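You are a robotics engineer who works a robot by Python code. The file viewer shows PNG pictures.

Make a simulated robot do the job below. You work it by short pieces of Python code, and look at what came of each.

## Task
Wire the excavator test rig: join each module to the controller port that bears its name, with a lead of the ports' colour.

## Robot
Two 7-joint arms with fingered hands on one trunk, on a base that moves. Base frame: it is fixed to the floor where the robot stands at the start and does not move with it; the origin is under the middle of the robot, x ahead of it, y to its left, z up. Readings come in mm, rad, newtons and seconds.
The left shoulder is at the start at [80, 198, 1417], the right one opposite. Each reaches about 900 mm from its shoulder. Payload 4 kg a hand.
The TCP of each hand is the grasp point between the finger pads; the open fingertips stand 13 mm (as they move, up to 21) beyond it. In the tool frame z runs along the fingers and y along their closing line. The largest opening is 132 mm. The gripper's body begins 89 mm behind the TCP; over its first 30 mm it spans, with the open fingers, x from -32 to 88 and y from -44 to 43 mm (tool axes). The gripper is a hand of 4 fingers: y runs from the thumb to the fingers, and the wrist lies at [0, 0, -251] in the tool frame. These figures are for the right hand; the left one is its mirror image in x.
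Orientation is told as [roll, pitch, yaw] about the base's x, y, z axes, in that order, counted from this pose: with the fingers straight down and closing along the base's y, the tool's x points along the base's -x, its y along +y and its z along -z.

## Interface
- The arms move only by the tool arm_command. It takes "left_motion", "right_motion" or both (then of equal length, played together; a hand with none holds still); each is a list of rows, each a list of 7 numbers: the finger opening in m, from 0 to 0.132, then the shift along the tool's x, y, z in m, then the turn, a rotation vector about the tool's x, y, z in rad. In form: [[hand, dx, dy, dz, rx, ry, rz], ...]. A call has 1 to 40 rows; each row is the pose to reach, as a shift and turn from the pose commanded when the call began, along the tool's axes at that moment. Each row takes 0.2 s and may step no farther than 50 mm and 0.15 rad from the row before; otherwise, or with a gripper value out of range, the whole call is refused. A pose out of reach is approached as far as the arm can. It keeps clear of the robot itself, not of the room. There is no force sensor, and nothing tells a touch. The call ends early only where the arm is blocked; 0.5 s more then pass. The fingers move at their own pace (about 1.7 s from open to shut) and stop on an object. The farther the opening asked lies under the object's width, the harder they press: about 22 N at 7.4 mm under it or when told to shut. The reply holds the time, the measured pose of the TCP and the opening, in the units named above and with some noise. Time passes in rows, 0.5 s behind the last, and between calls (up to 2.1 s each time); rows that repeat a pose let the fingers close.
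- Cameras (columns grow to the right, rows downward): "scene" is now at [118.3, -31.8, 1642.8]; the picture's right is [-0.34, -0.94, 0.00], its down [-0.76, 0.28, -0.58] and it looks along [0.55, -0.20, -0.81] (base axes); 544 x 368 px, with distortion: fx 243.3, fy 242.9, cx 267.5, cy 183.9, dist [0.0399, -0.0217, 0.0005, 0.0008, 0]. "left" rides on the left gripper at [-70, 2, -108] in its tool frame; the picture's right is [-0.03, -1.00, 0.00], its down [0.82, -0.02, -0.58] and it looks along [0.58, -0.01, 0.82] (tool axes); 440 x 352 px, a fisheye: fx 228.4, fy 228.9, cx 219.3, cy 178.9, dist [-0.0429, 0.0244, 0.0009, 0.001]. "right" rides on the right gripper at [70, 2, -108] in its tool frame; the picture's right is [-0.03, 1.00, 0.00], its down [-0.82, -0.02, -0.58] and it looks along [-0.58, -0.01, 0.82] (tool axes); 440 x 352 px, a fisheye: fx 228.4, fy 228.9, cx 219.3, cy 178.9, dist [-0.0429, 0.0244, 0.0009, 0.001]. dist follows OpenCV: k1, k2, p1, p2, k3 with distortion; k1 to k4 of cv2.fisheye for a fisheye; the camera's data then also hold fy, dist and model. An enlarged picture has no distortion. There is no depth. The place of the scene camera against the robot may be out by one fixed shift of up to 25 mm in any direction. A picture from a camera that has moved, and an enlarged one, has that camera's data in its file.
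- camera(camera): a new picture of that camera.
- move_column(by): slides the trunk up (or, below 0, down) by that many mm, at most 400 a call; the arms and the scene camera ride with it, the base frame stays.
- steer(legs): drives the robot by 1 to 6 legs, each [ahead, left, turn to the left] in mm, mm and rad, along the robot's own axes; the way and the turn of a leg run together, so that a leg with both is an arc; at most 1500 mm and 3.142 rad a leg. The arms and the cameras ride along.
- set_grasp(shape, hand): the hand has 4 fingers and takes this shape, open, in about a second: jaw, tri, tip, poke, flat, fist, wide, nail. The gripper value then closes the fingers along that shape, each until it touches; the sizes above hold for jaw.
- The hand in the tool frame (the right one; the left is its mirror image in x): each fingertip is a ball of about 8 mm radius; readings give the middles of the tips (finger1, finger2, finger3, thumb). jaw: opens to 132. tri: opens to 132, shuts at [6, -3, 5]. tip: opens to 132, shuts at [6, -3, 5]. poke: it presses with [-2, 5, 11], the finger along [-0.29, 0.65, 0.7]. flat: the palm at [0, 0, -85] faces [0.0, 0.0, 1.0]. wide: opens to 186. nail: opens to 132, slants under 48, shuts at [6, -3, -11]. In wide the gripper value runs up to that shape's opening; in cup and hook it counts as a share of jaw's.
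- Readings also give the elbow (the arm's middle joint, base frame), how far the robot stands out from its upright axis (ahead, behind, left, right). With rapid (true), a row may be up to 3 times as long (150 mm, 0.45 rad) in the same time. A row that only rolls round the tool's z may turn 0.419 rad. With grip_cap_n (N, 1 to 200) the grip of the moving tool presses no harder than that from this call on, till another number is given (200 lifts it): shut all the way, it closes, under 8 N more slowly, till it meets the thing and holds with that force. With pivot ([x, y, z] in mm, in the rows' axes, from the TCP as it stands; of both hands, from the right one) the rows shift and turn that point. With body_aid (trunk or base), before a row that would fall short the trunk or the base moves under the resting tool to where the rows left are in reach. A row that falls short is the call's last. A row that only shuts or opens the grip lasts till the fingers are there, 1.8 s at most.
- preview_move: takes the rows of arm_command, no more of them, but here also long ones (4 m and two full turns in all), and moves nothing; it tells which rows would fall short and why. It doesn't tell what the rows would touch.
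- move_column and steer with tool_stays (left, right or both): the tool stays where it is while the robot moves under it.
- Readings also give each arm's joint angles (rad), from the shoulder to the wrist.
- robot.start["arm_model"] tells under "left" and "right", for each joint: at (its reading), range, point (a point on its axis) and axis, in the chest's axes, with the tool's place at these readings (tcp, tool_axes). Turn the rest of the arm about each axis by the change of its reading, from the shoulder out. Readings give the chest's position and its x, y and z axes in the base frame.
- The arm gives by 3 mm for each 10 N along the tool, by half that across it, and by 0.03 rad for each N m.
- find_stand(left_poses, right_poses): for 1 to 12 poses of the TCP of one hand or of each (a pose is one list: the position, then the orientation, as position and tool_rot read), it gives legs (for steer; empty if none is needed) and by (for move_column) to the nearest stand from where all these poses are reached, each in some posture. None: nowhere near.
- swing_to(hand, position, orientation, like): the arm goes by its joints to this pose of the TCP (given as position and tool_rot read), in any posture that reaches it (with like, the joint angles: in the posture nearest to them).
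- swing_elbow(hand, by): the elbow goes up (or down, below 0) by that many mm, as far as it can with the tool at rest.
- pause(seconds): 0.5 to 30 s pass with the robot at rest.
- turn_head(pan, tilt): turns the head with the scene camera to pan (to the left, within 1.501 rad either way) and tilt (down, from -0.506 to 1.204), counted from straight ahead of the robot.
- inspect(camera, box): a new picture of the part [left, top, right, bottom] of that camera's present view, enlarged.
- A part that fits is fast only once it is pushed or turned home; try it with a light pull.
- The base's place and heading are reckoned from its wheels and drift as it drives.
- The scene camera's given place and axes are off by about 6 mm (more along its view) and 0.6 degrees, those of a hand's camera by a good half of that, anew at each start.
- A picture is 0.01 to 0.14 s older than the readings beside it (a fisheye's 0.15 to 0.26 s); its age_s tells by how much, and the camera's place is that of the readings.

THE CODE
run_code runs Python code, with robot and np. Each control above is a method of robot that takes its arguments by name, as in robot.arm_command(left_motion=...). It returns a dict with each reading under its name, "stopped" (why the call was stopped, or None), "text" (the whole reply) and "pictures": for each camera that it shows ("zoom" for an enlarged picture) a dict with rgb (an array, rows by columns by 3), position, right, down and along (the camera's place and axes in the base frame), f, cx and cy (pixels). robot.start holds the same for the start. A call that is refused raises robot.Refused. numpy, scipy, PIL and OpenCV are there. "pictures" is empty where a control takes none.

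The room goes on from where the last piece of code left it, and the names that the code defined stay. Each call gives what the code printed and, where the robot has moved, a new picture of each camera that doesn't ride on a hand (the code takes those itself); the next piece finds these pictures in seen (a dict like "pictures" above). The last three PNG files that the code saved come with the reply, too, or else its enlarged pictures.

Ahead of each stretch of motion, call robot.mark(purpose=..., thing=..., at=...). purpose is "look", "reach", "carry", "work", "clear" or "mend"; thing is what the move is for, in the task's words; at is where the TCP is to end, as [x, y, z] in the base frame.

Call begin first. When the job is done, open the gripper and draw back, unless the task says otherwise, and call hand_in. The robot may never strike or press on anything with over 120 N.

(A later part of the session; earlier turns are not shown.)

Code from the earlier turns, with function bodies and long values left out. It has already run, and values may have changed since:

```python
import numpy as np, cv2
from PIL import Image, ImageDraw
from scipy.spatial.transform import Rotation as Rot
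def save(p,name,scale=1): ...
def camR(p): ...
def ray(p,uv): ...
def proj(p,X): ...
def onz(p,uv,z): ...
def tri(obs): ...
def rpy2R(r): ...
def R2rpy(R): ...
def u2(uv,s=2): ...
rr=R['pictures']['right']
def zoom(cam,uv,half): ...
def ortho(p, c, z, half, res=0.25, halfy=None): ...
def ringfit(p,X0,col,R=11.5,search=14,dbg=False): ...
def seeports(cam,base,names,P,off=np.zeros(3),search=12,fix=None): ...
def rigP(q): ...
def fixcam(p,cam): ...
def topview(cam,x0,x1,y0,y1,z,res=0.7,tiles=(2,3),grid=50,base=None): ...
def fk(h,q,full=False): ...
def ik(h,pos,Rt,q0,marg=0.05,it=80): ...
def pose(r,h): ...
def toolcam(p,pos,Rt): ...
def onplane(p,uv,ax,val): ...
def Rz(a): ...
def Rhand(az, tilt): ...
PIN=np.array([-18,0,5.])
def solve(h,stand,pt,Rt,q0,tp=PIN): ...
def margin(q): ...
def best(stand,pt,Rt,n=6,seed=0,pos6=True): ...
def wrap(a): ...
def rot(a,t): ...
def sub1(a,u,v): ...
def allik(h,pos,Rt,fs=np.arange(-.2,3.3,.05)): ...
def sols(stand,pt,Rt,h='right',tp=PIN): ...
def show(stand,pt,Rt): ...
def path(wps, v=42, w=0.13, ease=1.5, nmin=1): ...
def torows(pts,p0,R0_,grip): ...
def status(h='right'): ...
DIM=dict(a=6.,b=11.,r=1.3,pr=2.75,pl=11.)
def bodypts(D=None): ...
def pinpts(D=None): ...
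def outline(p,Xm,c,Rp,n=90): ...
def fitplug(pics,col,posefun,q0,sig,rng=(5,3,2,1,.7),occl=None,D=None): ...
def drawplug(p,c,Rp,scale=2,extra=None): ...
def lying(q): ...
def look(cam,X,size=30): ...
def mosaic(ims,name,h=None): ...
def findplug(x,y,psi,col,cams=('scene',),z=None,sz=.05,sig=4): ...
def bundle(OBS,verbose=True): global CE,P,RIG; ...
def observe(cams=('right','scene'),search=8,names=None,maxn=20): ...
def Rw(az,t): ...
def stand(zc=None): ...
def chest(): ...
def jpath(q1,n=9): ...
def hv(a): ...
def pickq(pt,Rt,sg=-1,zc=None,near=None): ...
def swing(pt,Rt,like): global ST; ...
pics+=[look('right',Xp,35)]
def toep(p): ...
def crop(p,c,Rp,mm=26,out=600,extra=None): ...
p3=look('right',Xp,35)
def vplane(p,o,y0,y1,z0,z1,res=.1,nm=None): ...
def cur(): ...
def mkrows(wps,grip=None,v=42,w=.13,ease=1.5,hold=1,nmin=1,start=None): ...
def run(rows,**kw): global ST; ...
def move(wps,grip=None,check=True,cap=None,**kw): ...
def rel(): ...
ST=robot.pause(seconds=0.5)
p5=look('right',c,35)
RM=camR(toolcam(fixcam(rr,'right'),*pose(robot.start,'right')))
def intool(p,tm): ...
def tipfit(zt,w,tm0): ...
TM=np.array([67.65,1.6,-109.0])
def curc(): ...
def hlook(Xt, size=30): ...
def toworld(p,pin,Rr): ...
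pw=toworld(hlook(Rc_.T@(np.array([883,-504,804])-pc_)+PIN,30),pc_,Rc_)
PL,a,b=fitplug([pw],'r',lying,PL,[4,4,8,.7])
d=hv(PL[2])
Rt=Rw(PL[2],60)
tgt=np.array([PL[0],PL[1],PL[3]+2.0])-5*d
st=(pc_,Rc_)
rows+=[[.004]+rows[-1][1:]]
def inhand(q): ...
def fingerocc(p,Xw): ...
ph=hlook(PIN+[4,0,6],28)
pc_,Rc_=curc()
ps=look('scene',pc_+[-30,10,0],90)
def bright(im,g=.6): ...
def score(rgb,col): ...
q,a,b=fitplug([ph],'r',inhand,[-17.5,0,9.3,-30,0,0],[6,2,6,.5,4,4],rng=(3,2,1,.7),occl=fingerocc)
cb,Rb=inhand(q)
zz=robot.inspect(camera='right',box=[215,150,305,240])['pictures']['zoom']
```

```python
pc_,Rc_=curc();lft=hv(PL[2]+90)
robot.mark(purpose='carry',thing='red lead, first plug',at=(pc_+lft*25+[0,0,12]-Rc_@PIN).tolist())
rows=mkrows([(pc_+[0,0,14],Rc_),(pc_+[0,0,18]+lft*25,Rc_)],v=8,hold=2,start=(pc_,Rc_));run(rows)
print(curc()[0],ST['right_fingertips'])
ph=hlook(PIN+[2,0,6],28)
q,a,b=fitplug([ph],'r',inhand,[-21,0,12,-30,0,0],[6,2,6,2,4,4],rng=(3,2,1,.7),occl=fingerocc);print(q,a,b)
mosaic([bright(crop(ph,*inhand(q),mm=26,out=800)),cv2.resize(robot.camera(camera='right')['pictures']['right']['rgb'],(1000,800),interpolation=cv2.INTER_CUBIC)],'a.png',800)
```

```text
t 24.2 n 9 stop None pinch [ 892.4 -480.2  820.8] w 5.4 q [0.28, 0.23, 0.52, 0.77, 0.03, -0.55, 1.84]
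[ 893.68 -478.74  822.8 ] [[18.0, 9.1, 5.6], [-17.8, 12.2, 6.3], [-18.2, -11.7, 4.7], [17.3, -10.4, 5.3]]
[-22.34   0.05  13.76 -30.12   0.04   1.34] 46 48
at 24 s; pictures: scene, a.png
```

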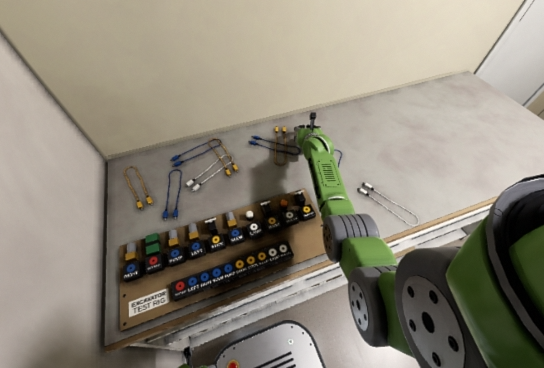

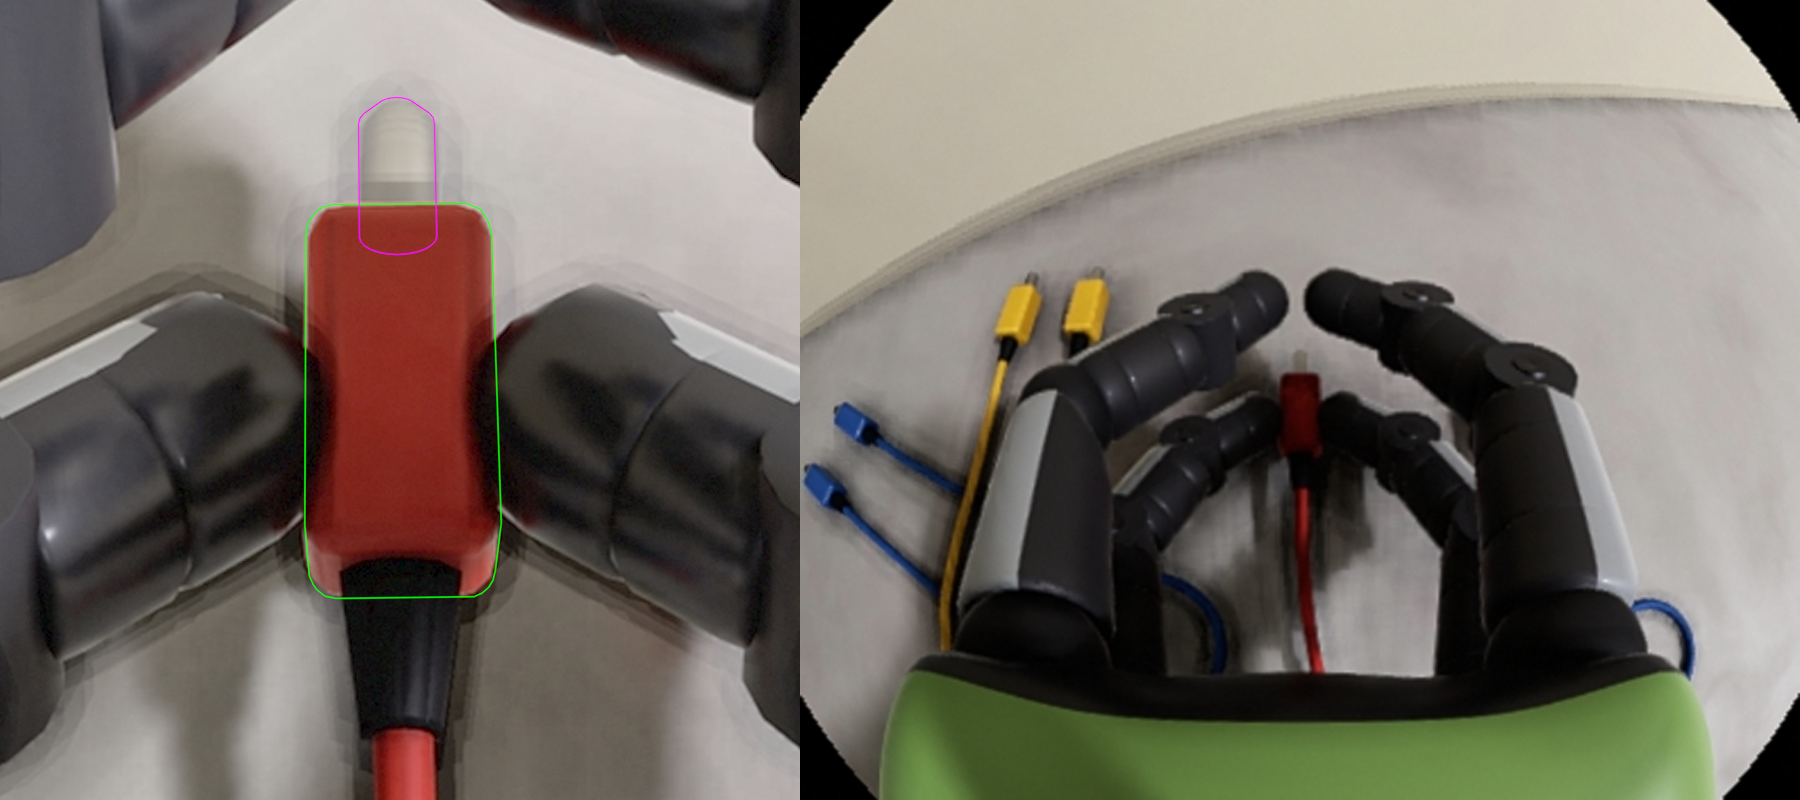

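```python
pc_,Rc_=curc();robot.mark(purpose='mend',thing='red lead, deeper pinch on the first plug',at=(np.r_[pc_[:2],806]-Rc_@PIN).tolist())
rows=mkrows([(np.r_[pc_[:2],812.],Rc_)],v=6,hold=0,start=(pc_,Rc_));rows+=[[.018]+rows[-1][1:]]
last=np.array(rows[-1]);dz=Rc_.T@[0,0,-1]/1000
for k in(2,4.5,7,7,7):rows.append([.018]+list(last[1:4]+dz*k)+list(last[4:]))
run(rows);print(curc()[0],ST['right_fingertips'])
ph=hlook(PIN+[2,0,6],28)
q,a,b=fitplug([ph],'r',inhand,[-18,0,11,-30,0,0],[6,2,6,1,4,1],rng=(3,2,1,.7),occl=fingerocc);print(q,a,b)
mosaic([bright(crop(ph,*inhand(q),mm=26,out=800))],'a.png',800)
```

```text
t 27.1 n 10 stop None pinch [ 892.6 -480.8  808.2] w 17.8 q [0.28, 0.25, 0.48, 0.74, 0.0, -0.49, 1.84]
[ 892.05 -480.23  811.7 ] [[18.0, 17.1, 4.9], [-17.7, 14.7, 4.1], [-18.2, -14.6, 5.2], [17.7, -16.6, 4.3]]
[-20.9    0.15   9.64 -30.04  -0.13   0.19] 66 72
at 27 s; pictures: scene, a.png
```

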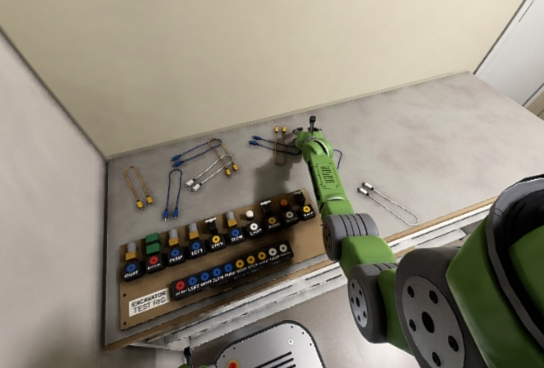

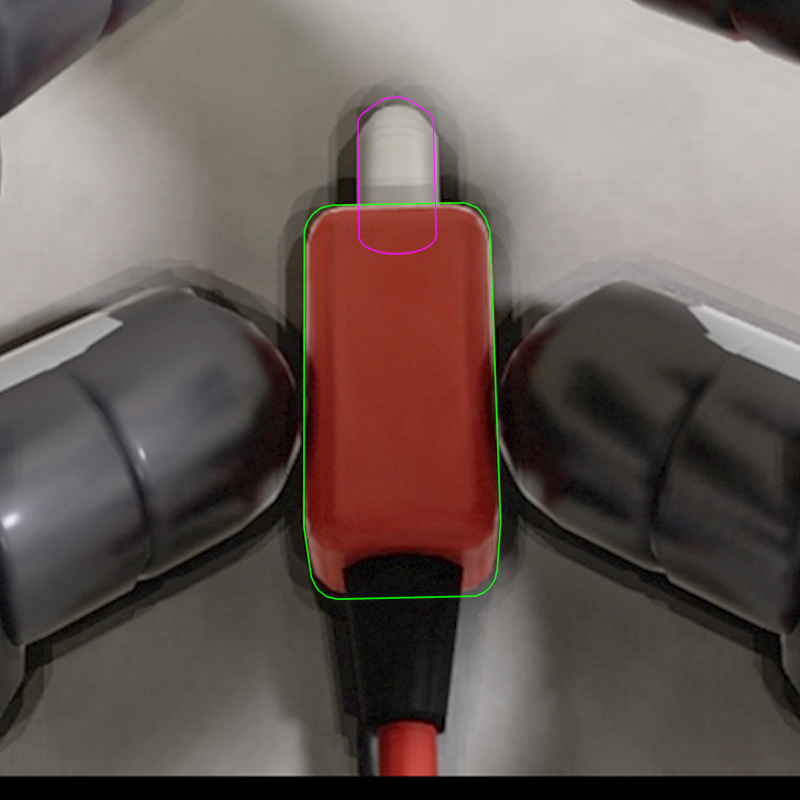

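```python
pc_,Rc_=cur();up=Rc_.T@[0,0,1]/1000
rows=[[.018]+list(up*4.2)+[0,0,0],[.004]+list(up*4.2)+[0,0,0]]
robot.mark(purpose='carry',thing='red lead, first plug',at=(pc_+[0,0,30]-Rc_@PIN).tolist())
for k in(8,16,28,36,36):rows.append([.004]+list(up*k)+[0,0,0])
run(rows,grip_cap_n=10);print(curc()[0],ST['right_fingertips'])
ph=hlook(PIN+[2,0,6],28)
q,a,b=fitplug([ph],'r',inhand,[-19,0,10,-30,0,0],[6,2,6,2,4,4],rng=(3,2,1,.7),occl=fingerocc);print(q,a,b)
mosaic([bright(crop(ph,*inhand(q),mm=26,out=800))],'a.png',800)
topview('scene',450,1150,-650,350,804,res=0.75,tiles=(3,4))[0].save('b.png')
```

```text
t 29.3 n 7 stop None pinch [ 893.4 -480.8  838.5] w 7.4 q [0.28, 0.21, 0.56, 0.79, 0.06, -0.6, 1.84]
[ 892.19 -480.3   839.26] [[18.1, 5.0, 3.3], [-18.3, 10.7, 5.4], [-18.7, -11.6, 4.8], [18.4, -7.0, 2.1]]
[-24.07  -0.01  11.68 -30.16  -1.84   0.62] 44 44
at 29 s; pictures: scene, a.png, b.png
```

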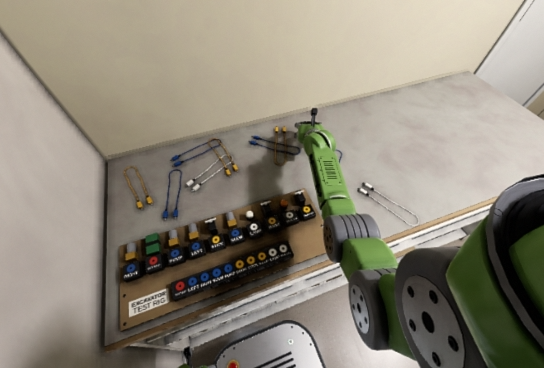

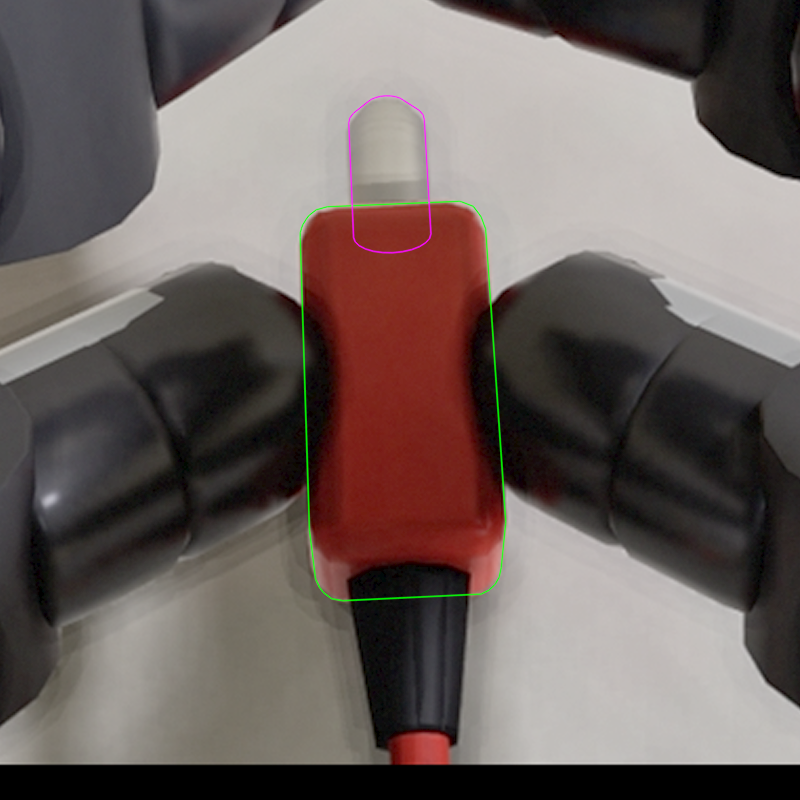

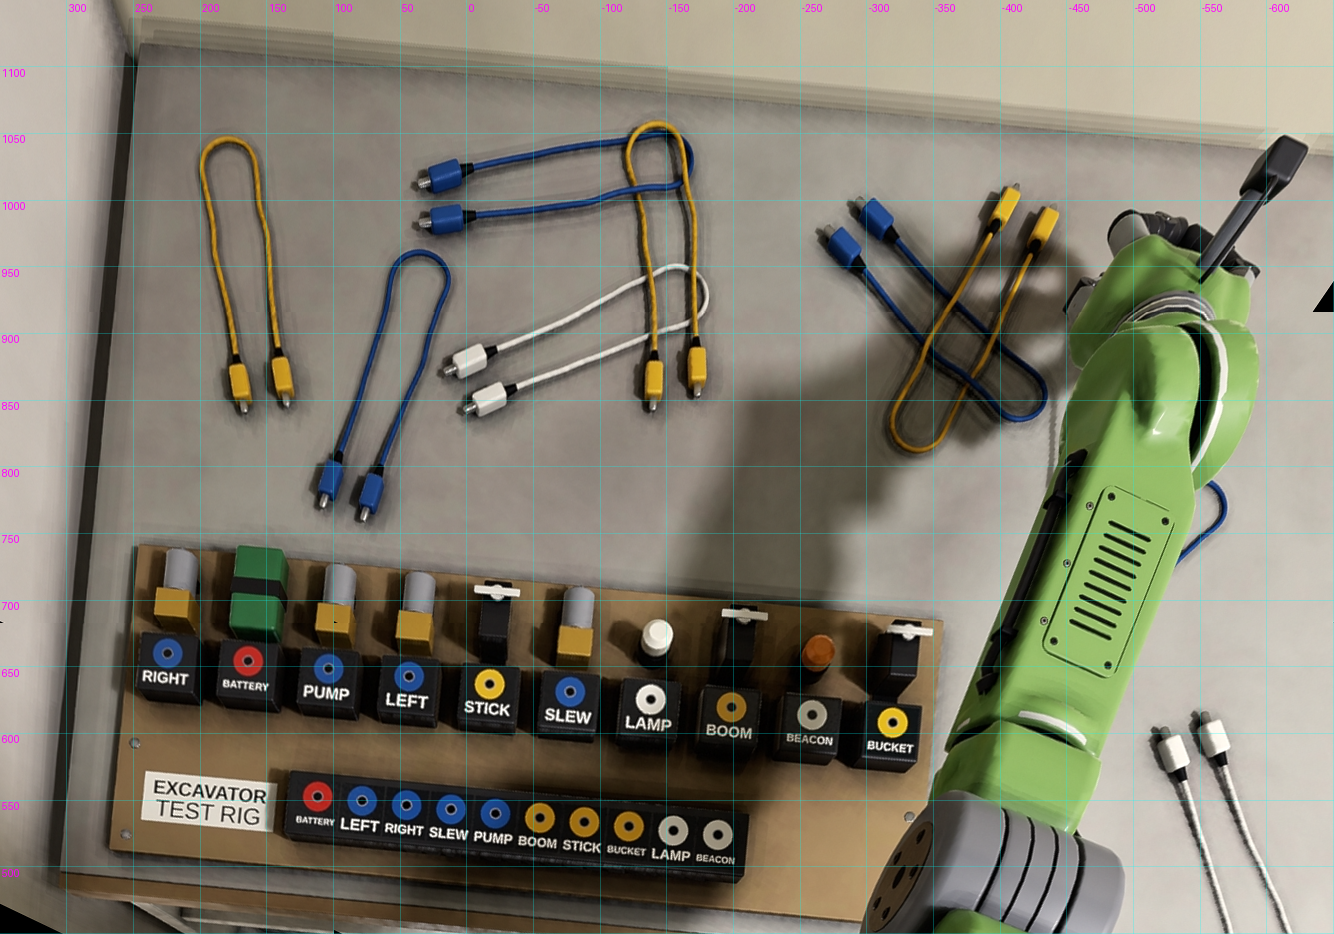

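```python
Pt=P['mBATTERY'];Rt=Rw(100,-5)
hov=Pt+[0,0,45]-hv(100)*8
wps=[((835,-488,1000),Rw(-25,60)),((812,-470,1240),Rw(-20,62)),((805,-330,1262),Rw(0,62)),((800,-200,1245),Rw(22,58)),((735,0,1050),Rw(65,25)),(hov+[5,-10,35],Rw(97,-3)),(hov,Rt)]
rows=mkrows(wps,v=42,w=.13,hold=2);print(len(rows))
t=robot.preview_move(right_motion=rows[:40])['text'];print(t)
```

```text
34
every row is in reach
right fingertips at the last pose, as now bent (base frame): [[643.0, 186.0, 869.0], [655.0, 151.0, 870.0], [633.0, 148.0, 870.0], [631.0, 184.0, 869.0]]
at 29 s; pictures: scene
```

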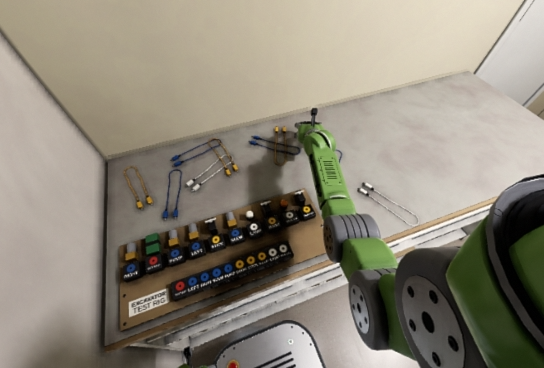

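```python
AZ=122;Rt=Rw(AZ,-3);hov=Pt+[0,0,42]-hv(AZ)*10
wps=[((835,-488,1000),Rw(-25,60)),((812,-470,1240),Rw(-18,62)),((805,-330,1262),Rw(8,62)),((800,-200,1245),Rw(32,56)),((735,0,1050),Rw(82,22)),(hov+[5,-10,35],Rw(AZ-3,-2)),(hov,Rt)]
robot.mark(purpose='carry',thing='red lead to the BATTERY module',at=(hov-Rt@PIN).tolist())
move(wps,hold=2)
print(curc()[0],ST['right_fingertips'])
ph=hlook(PIN+[2,0,16],36)
q,a,b=fitplug([ph],'r',inhand,[-22,0,11,-30,0,0],[6,2,6,2,4,4],rng=(3,2,1,.7),occl=fingerocc);print(q,a,b)
ps=look('scene',hov-[0,0,15],45)
mosaic([bright(crop(ph,*inhand(q),mm=40,out=800)),cv2.resize(ps['rgb'],None,fx=2.16,fy=2.16,interpolation=cv2.INTER_CUBIC)],'a.png',800)
topview('scene',450,1150,-650,350,804,res=0.75,tiles=(3,4))[0].save('b.png')
```

```text
t 37.5 n 36 stop None pinch [645.7 148.  867.2] w 7.4 q [-0.9, 0.45, 0.65, 0.72, 0.79, -2.32, 1.09]
[645.09 152.75 868.85] [[18.1, 5.0, 3.3], [-18.3, 10.7, 5.4], [-18.7, -11.6, 4.8], [18.4, -7.0, 2.1]]
[-22.41  -0.06  10.67 -29.9   -0.45  -0.74] 39 48
at 38 s; pictures: scene, a.png, b.png
```

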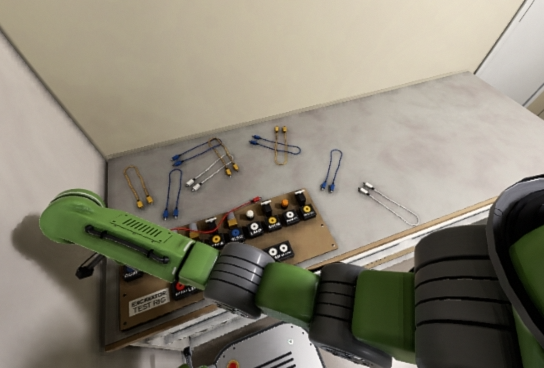

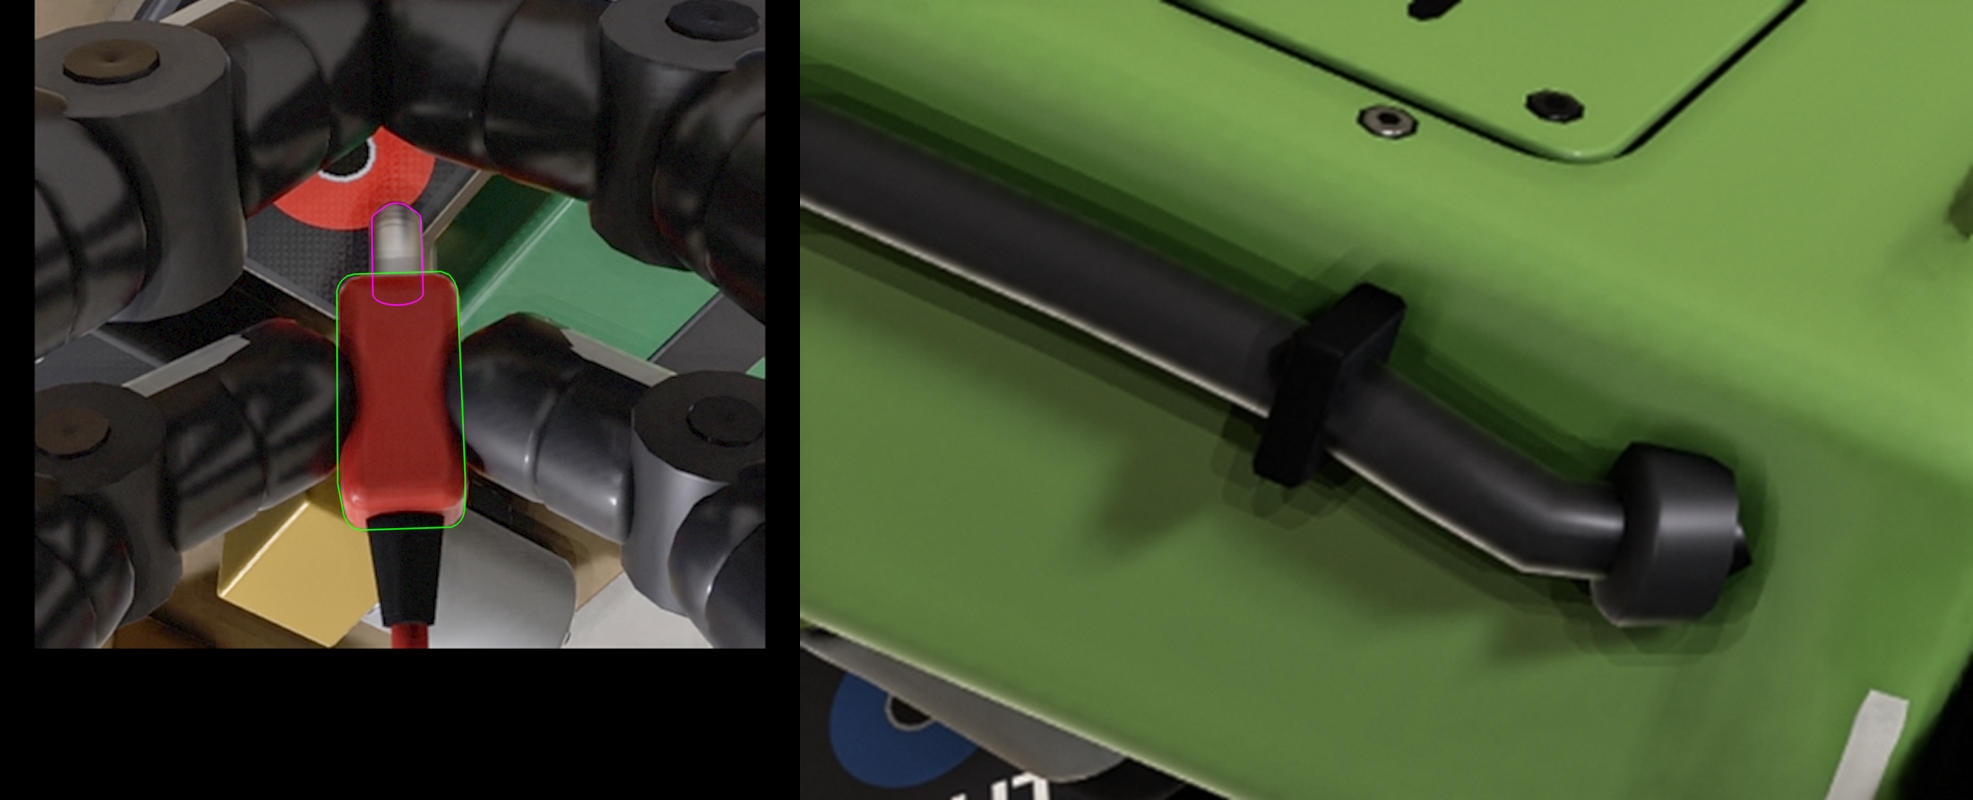

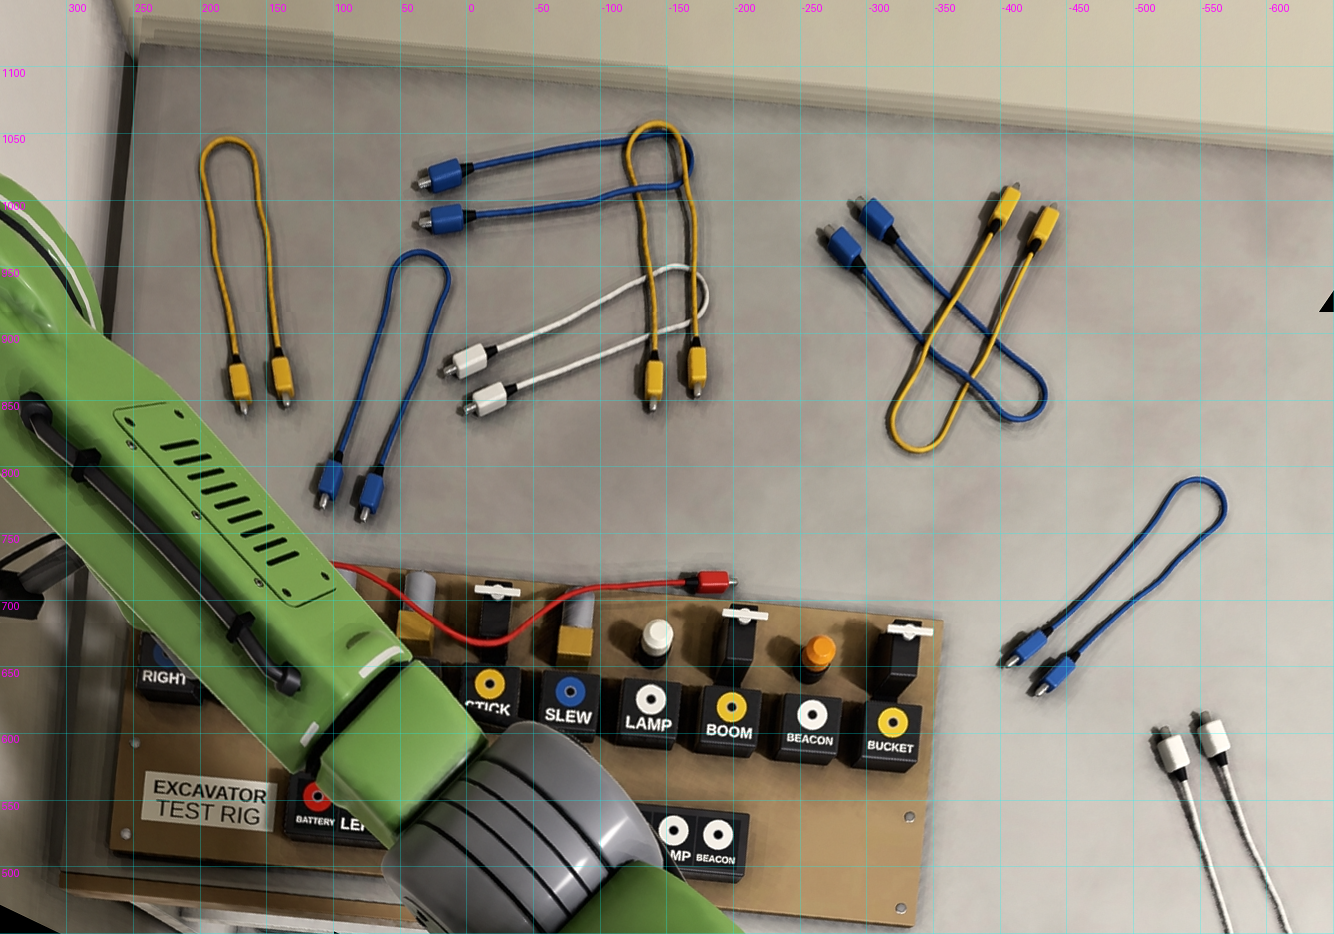

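```python
for p in (pics[0],p3,p5):print(fitplug([p],'r',lying,[884,-504,-25,804],[4,4,8,30]))
pl2=look('scene',np.array([714,-184,804.]),20)
def dimfit(p,col,q0):
    out=[]
    for a_ in(5.6,5.8,6,6.2):
        out.append([fitplug([p],col,lying,q0,[4,4,8,.01],rng=(3,1.5,.7),D=dict(DIM,a=a_,b=b_))[1] for b_ in(11,11.5,12,12.5)])
    print(np.array(out))
q,a,b=fitplug([pl2],'r',lying,[714,-184,-90,804],[4,4,8,.01]);print(q,a,b);dimfit(pl2,'r',q)
plw=look('scene',np.array([663,-421,804.]),20);q2,a,b=fitplug([plw],'b',lying,[663,-421,130,804],[4,4,8,.01]);print(q2,a,b);dimfit(plw,'b',q2)
mosaic([crop(pl2,*lying(q),mm=26,out=800),crop(plw,*lying(q2),mm=26,out=800)],'a.png')
observe(cams=('right','scene'),search=8)
save(robot.camera(camera='right')['pictures']['right'],'b.png',2)
```

```text
(array([ 878.48, -504.65,  -24.8 ,  812.13]), 70, 82)
(array([ 884.04, -503.8 ,  -25.21,  806.68]), 76, 81)
(array([ 881.96, -503.12,  -25.02,  806.3 ]), 79, 82)
[ 713.22 -183.72  -89.91  804.  ] 63 83
[[42 40 46 40]
 [45 43 49 37]
 [63 61 66 60]
 [57 56 53 50]]
[ 664.43 -421.45  130.01  804.  ] 73 82
[[46 39 46 46]
 [62 62 71 68]
 [67 69 74 66]
 [62 65 66 58]]
right 9 offset [-5.15 -4.99  0.  ] sd [0.65 0.42 0.  ]
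scene 8 offset [ 0.42 -0.31  0.  ] sd [0.12 0.22 0.  ]
at 38 s; pictures: a.png, b.png
```

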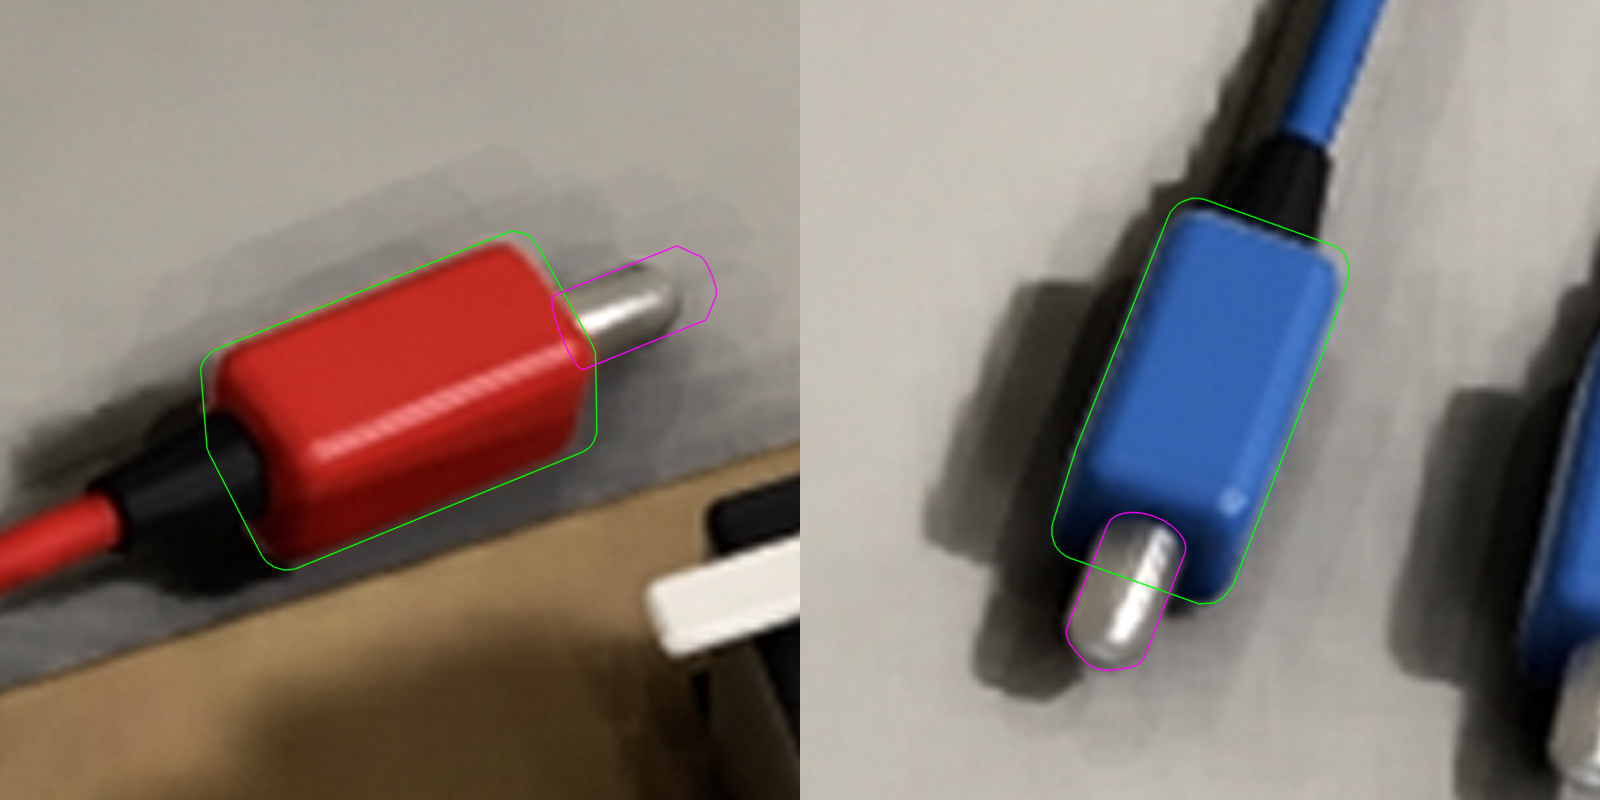

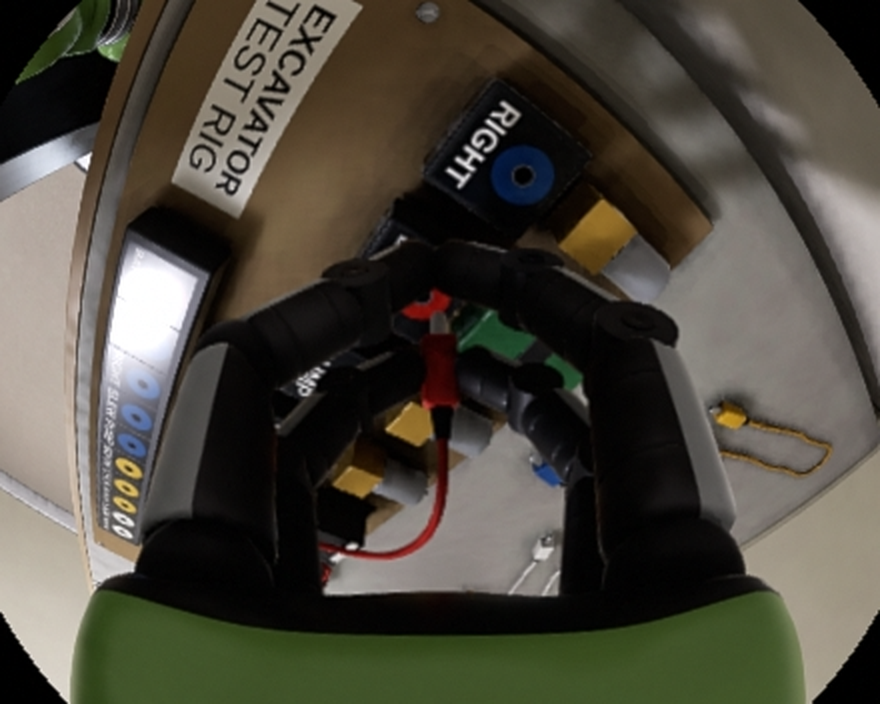

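```python
def axisview(p,c,Rp,u0=-30,u1=26,w=12,res=.035):
    # view on the plane through the plug's axis that faces the camera
    u=Rp[:,0];v=c-p['position'];n=np.cross(u,v);n/=np.linalg.norm(n)
    us=np.arange(u0,u1,res);ws=np.arange(-w,w,res);Wv,U=np.meshgrid(ws,us,indexing='ij')
    uv=proj(p,c+U.reshape(-1,1)*u+Wv.reshape(-1,1)*n).reshape(U.shape+(2,)).astype(np.float32)
    im=Image.fromarray(bright(cv2.remap(np.asarray(p['rgb']),uv[...,0],uv[...,1],cv2.INTER_CUBIC),.7));d=ImageDraw.Draw(im,'RGBA')
    for k in range(u0,u1,2):d.line([((k-u0)/res,0),((k-u0)/res,len(ws))],fill=(0,255,255,60));d.text(((k-u0)/res+2,2),str(k),fill=(255,255,0))
    for k in range(-w,w,2):d.line([(0,(k+w)/res),(len(us),(k+w)/res)],fill=(0,255,255,60));d.text((2,(k+w)/res+2),str(k),fill=(255,255,0))
    print('view angle to axis',np.degrees(np.arccos(u@v/np.linalg.norm(v))),'n',n)
    return np.array(im)
save(axisview(pl2,*lying(q)),'a.png')
q5=fitplug([p5],'r',lying,[884,-504,-25,804],[4,4,8,.01])[0];save(axisview(p5,*lying(q5)),'b.png')
qh=fitplug([ph],'r',inhand,[-22,0,11,-30,0,0],[6,2,6,2,4,4],rng=(3,2,1,.7),occl=fingerocc)[0];save(axisview(ph,*inhand(qh)),'c.png');print(qh)
```

```text
view angle to axis 79.33820983351475 n [0.86 0.   0.5 ]
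view angle to axis 58.036641470942214 n [0.42 0.91 0.01]
view angle to axis 66.85360170269873 n [ 0.   -1.   -0.01]
[-22.41  -0.06  10.67 -29.9   -0.45  -0.74]
at 38 s; pictures: a.png, b.png, c.png
```

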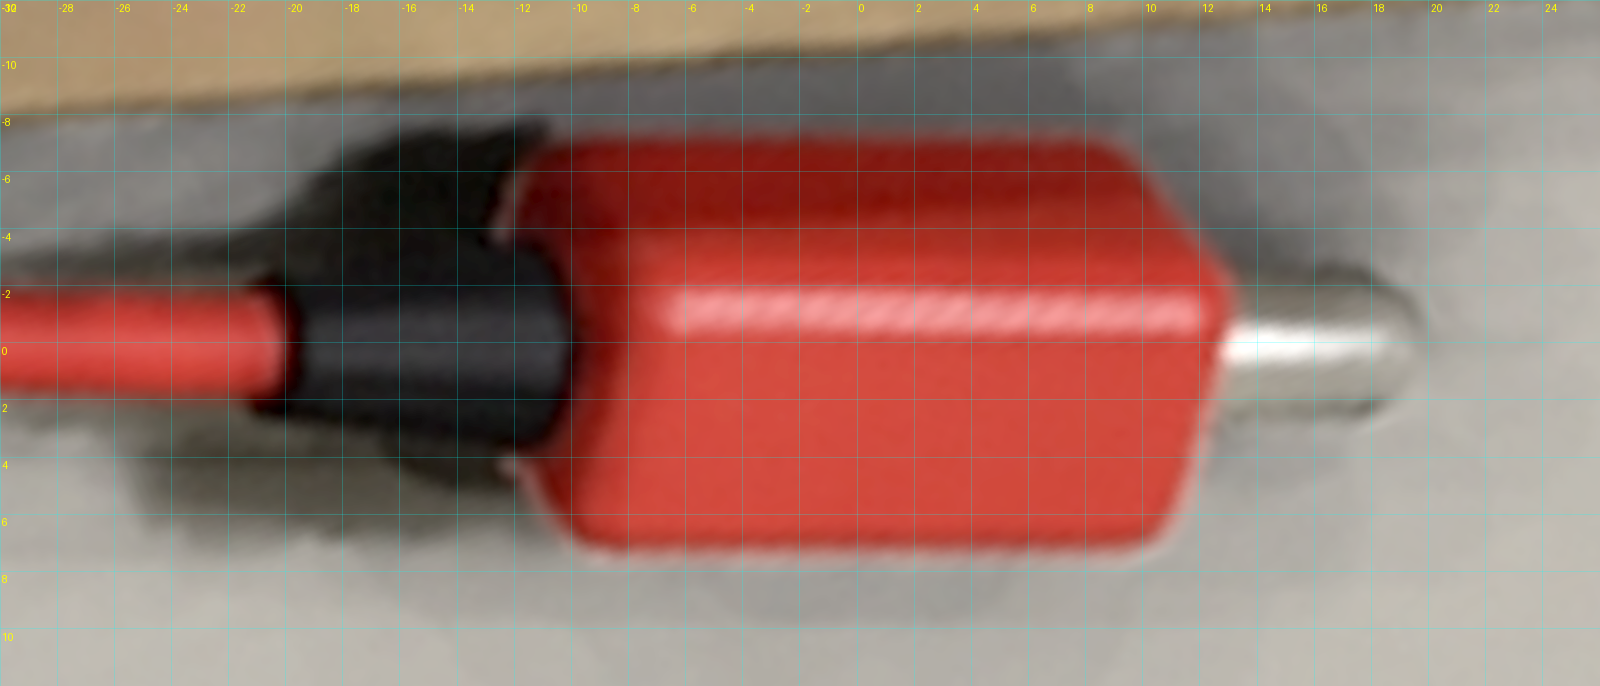

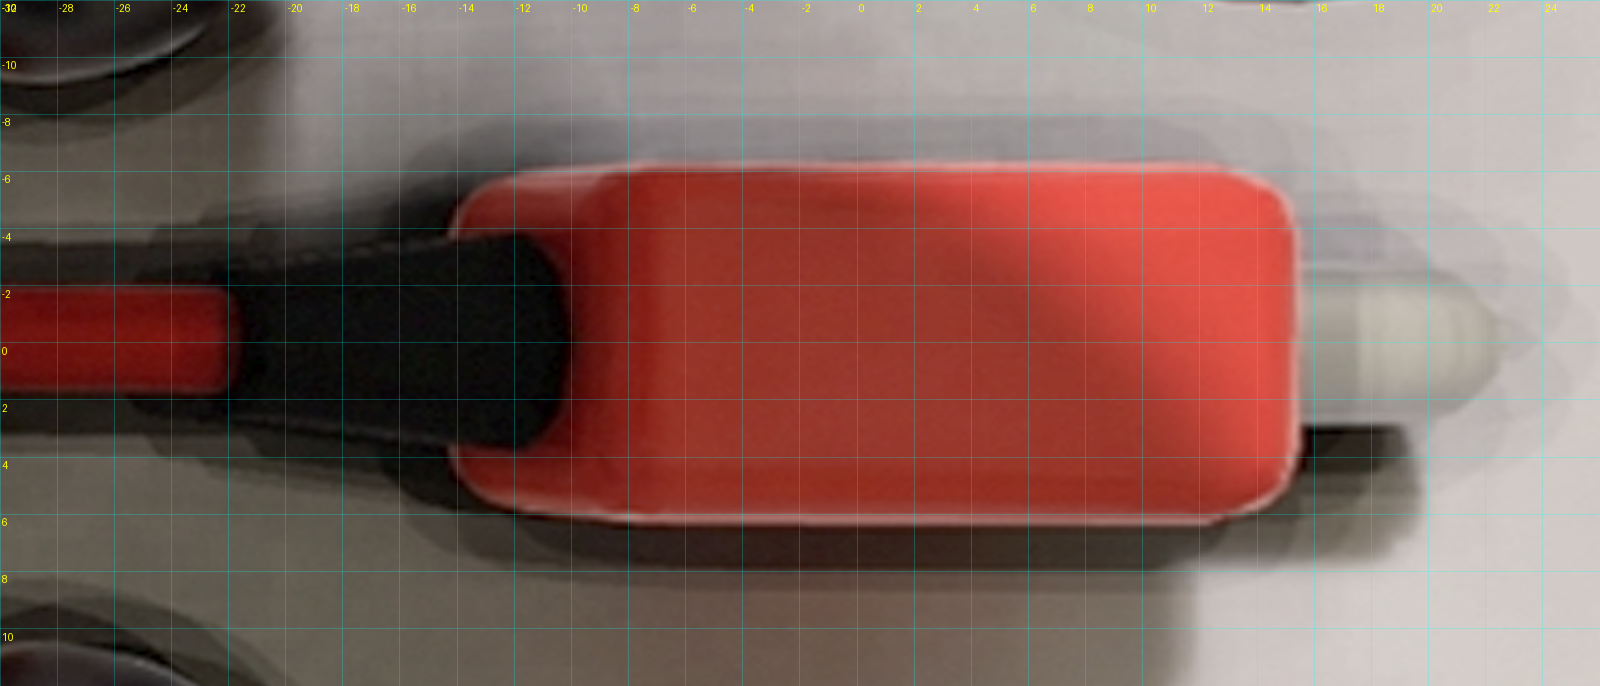

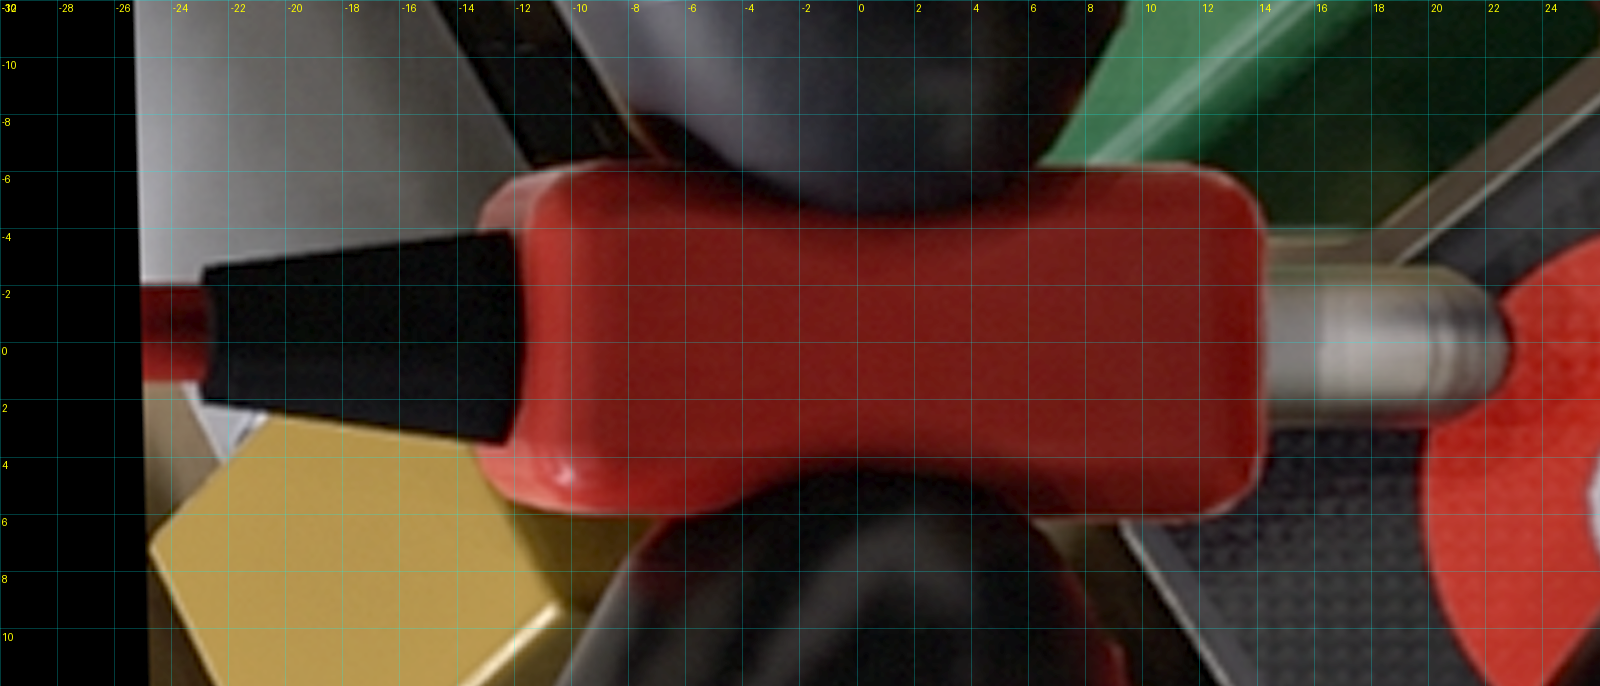

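```python
save(axisview(plw,*lying(q2)),'a.png')
py=look('scene',np.array([990,15,804.]),20);q3=fitplug([py],'b',lying,[986,15,96,804],[4,4,8,.01])[0];save(axisview(py,*lying(q3)),'b.png')
py=look('scene',np.array([863,-140,804.]),20);q3=fitplug([py],'y',lying,[863,-140,180,804],[4,4,8,.01])[0];save(axisview(py,*lying(q3)),'c.png')
```

```text
view angle to axis 127.0850034372997 n [-0.77 -0.64 -0.04]
view angle to axis 94.17737829202096 n [-0.71 -0.12 -0.7 ]
view angle to axis 127.81771548067154 n [ 0.05 -0.98  0.19]
at 38 s; pictures: a.png, b.png, c.png
```

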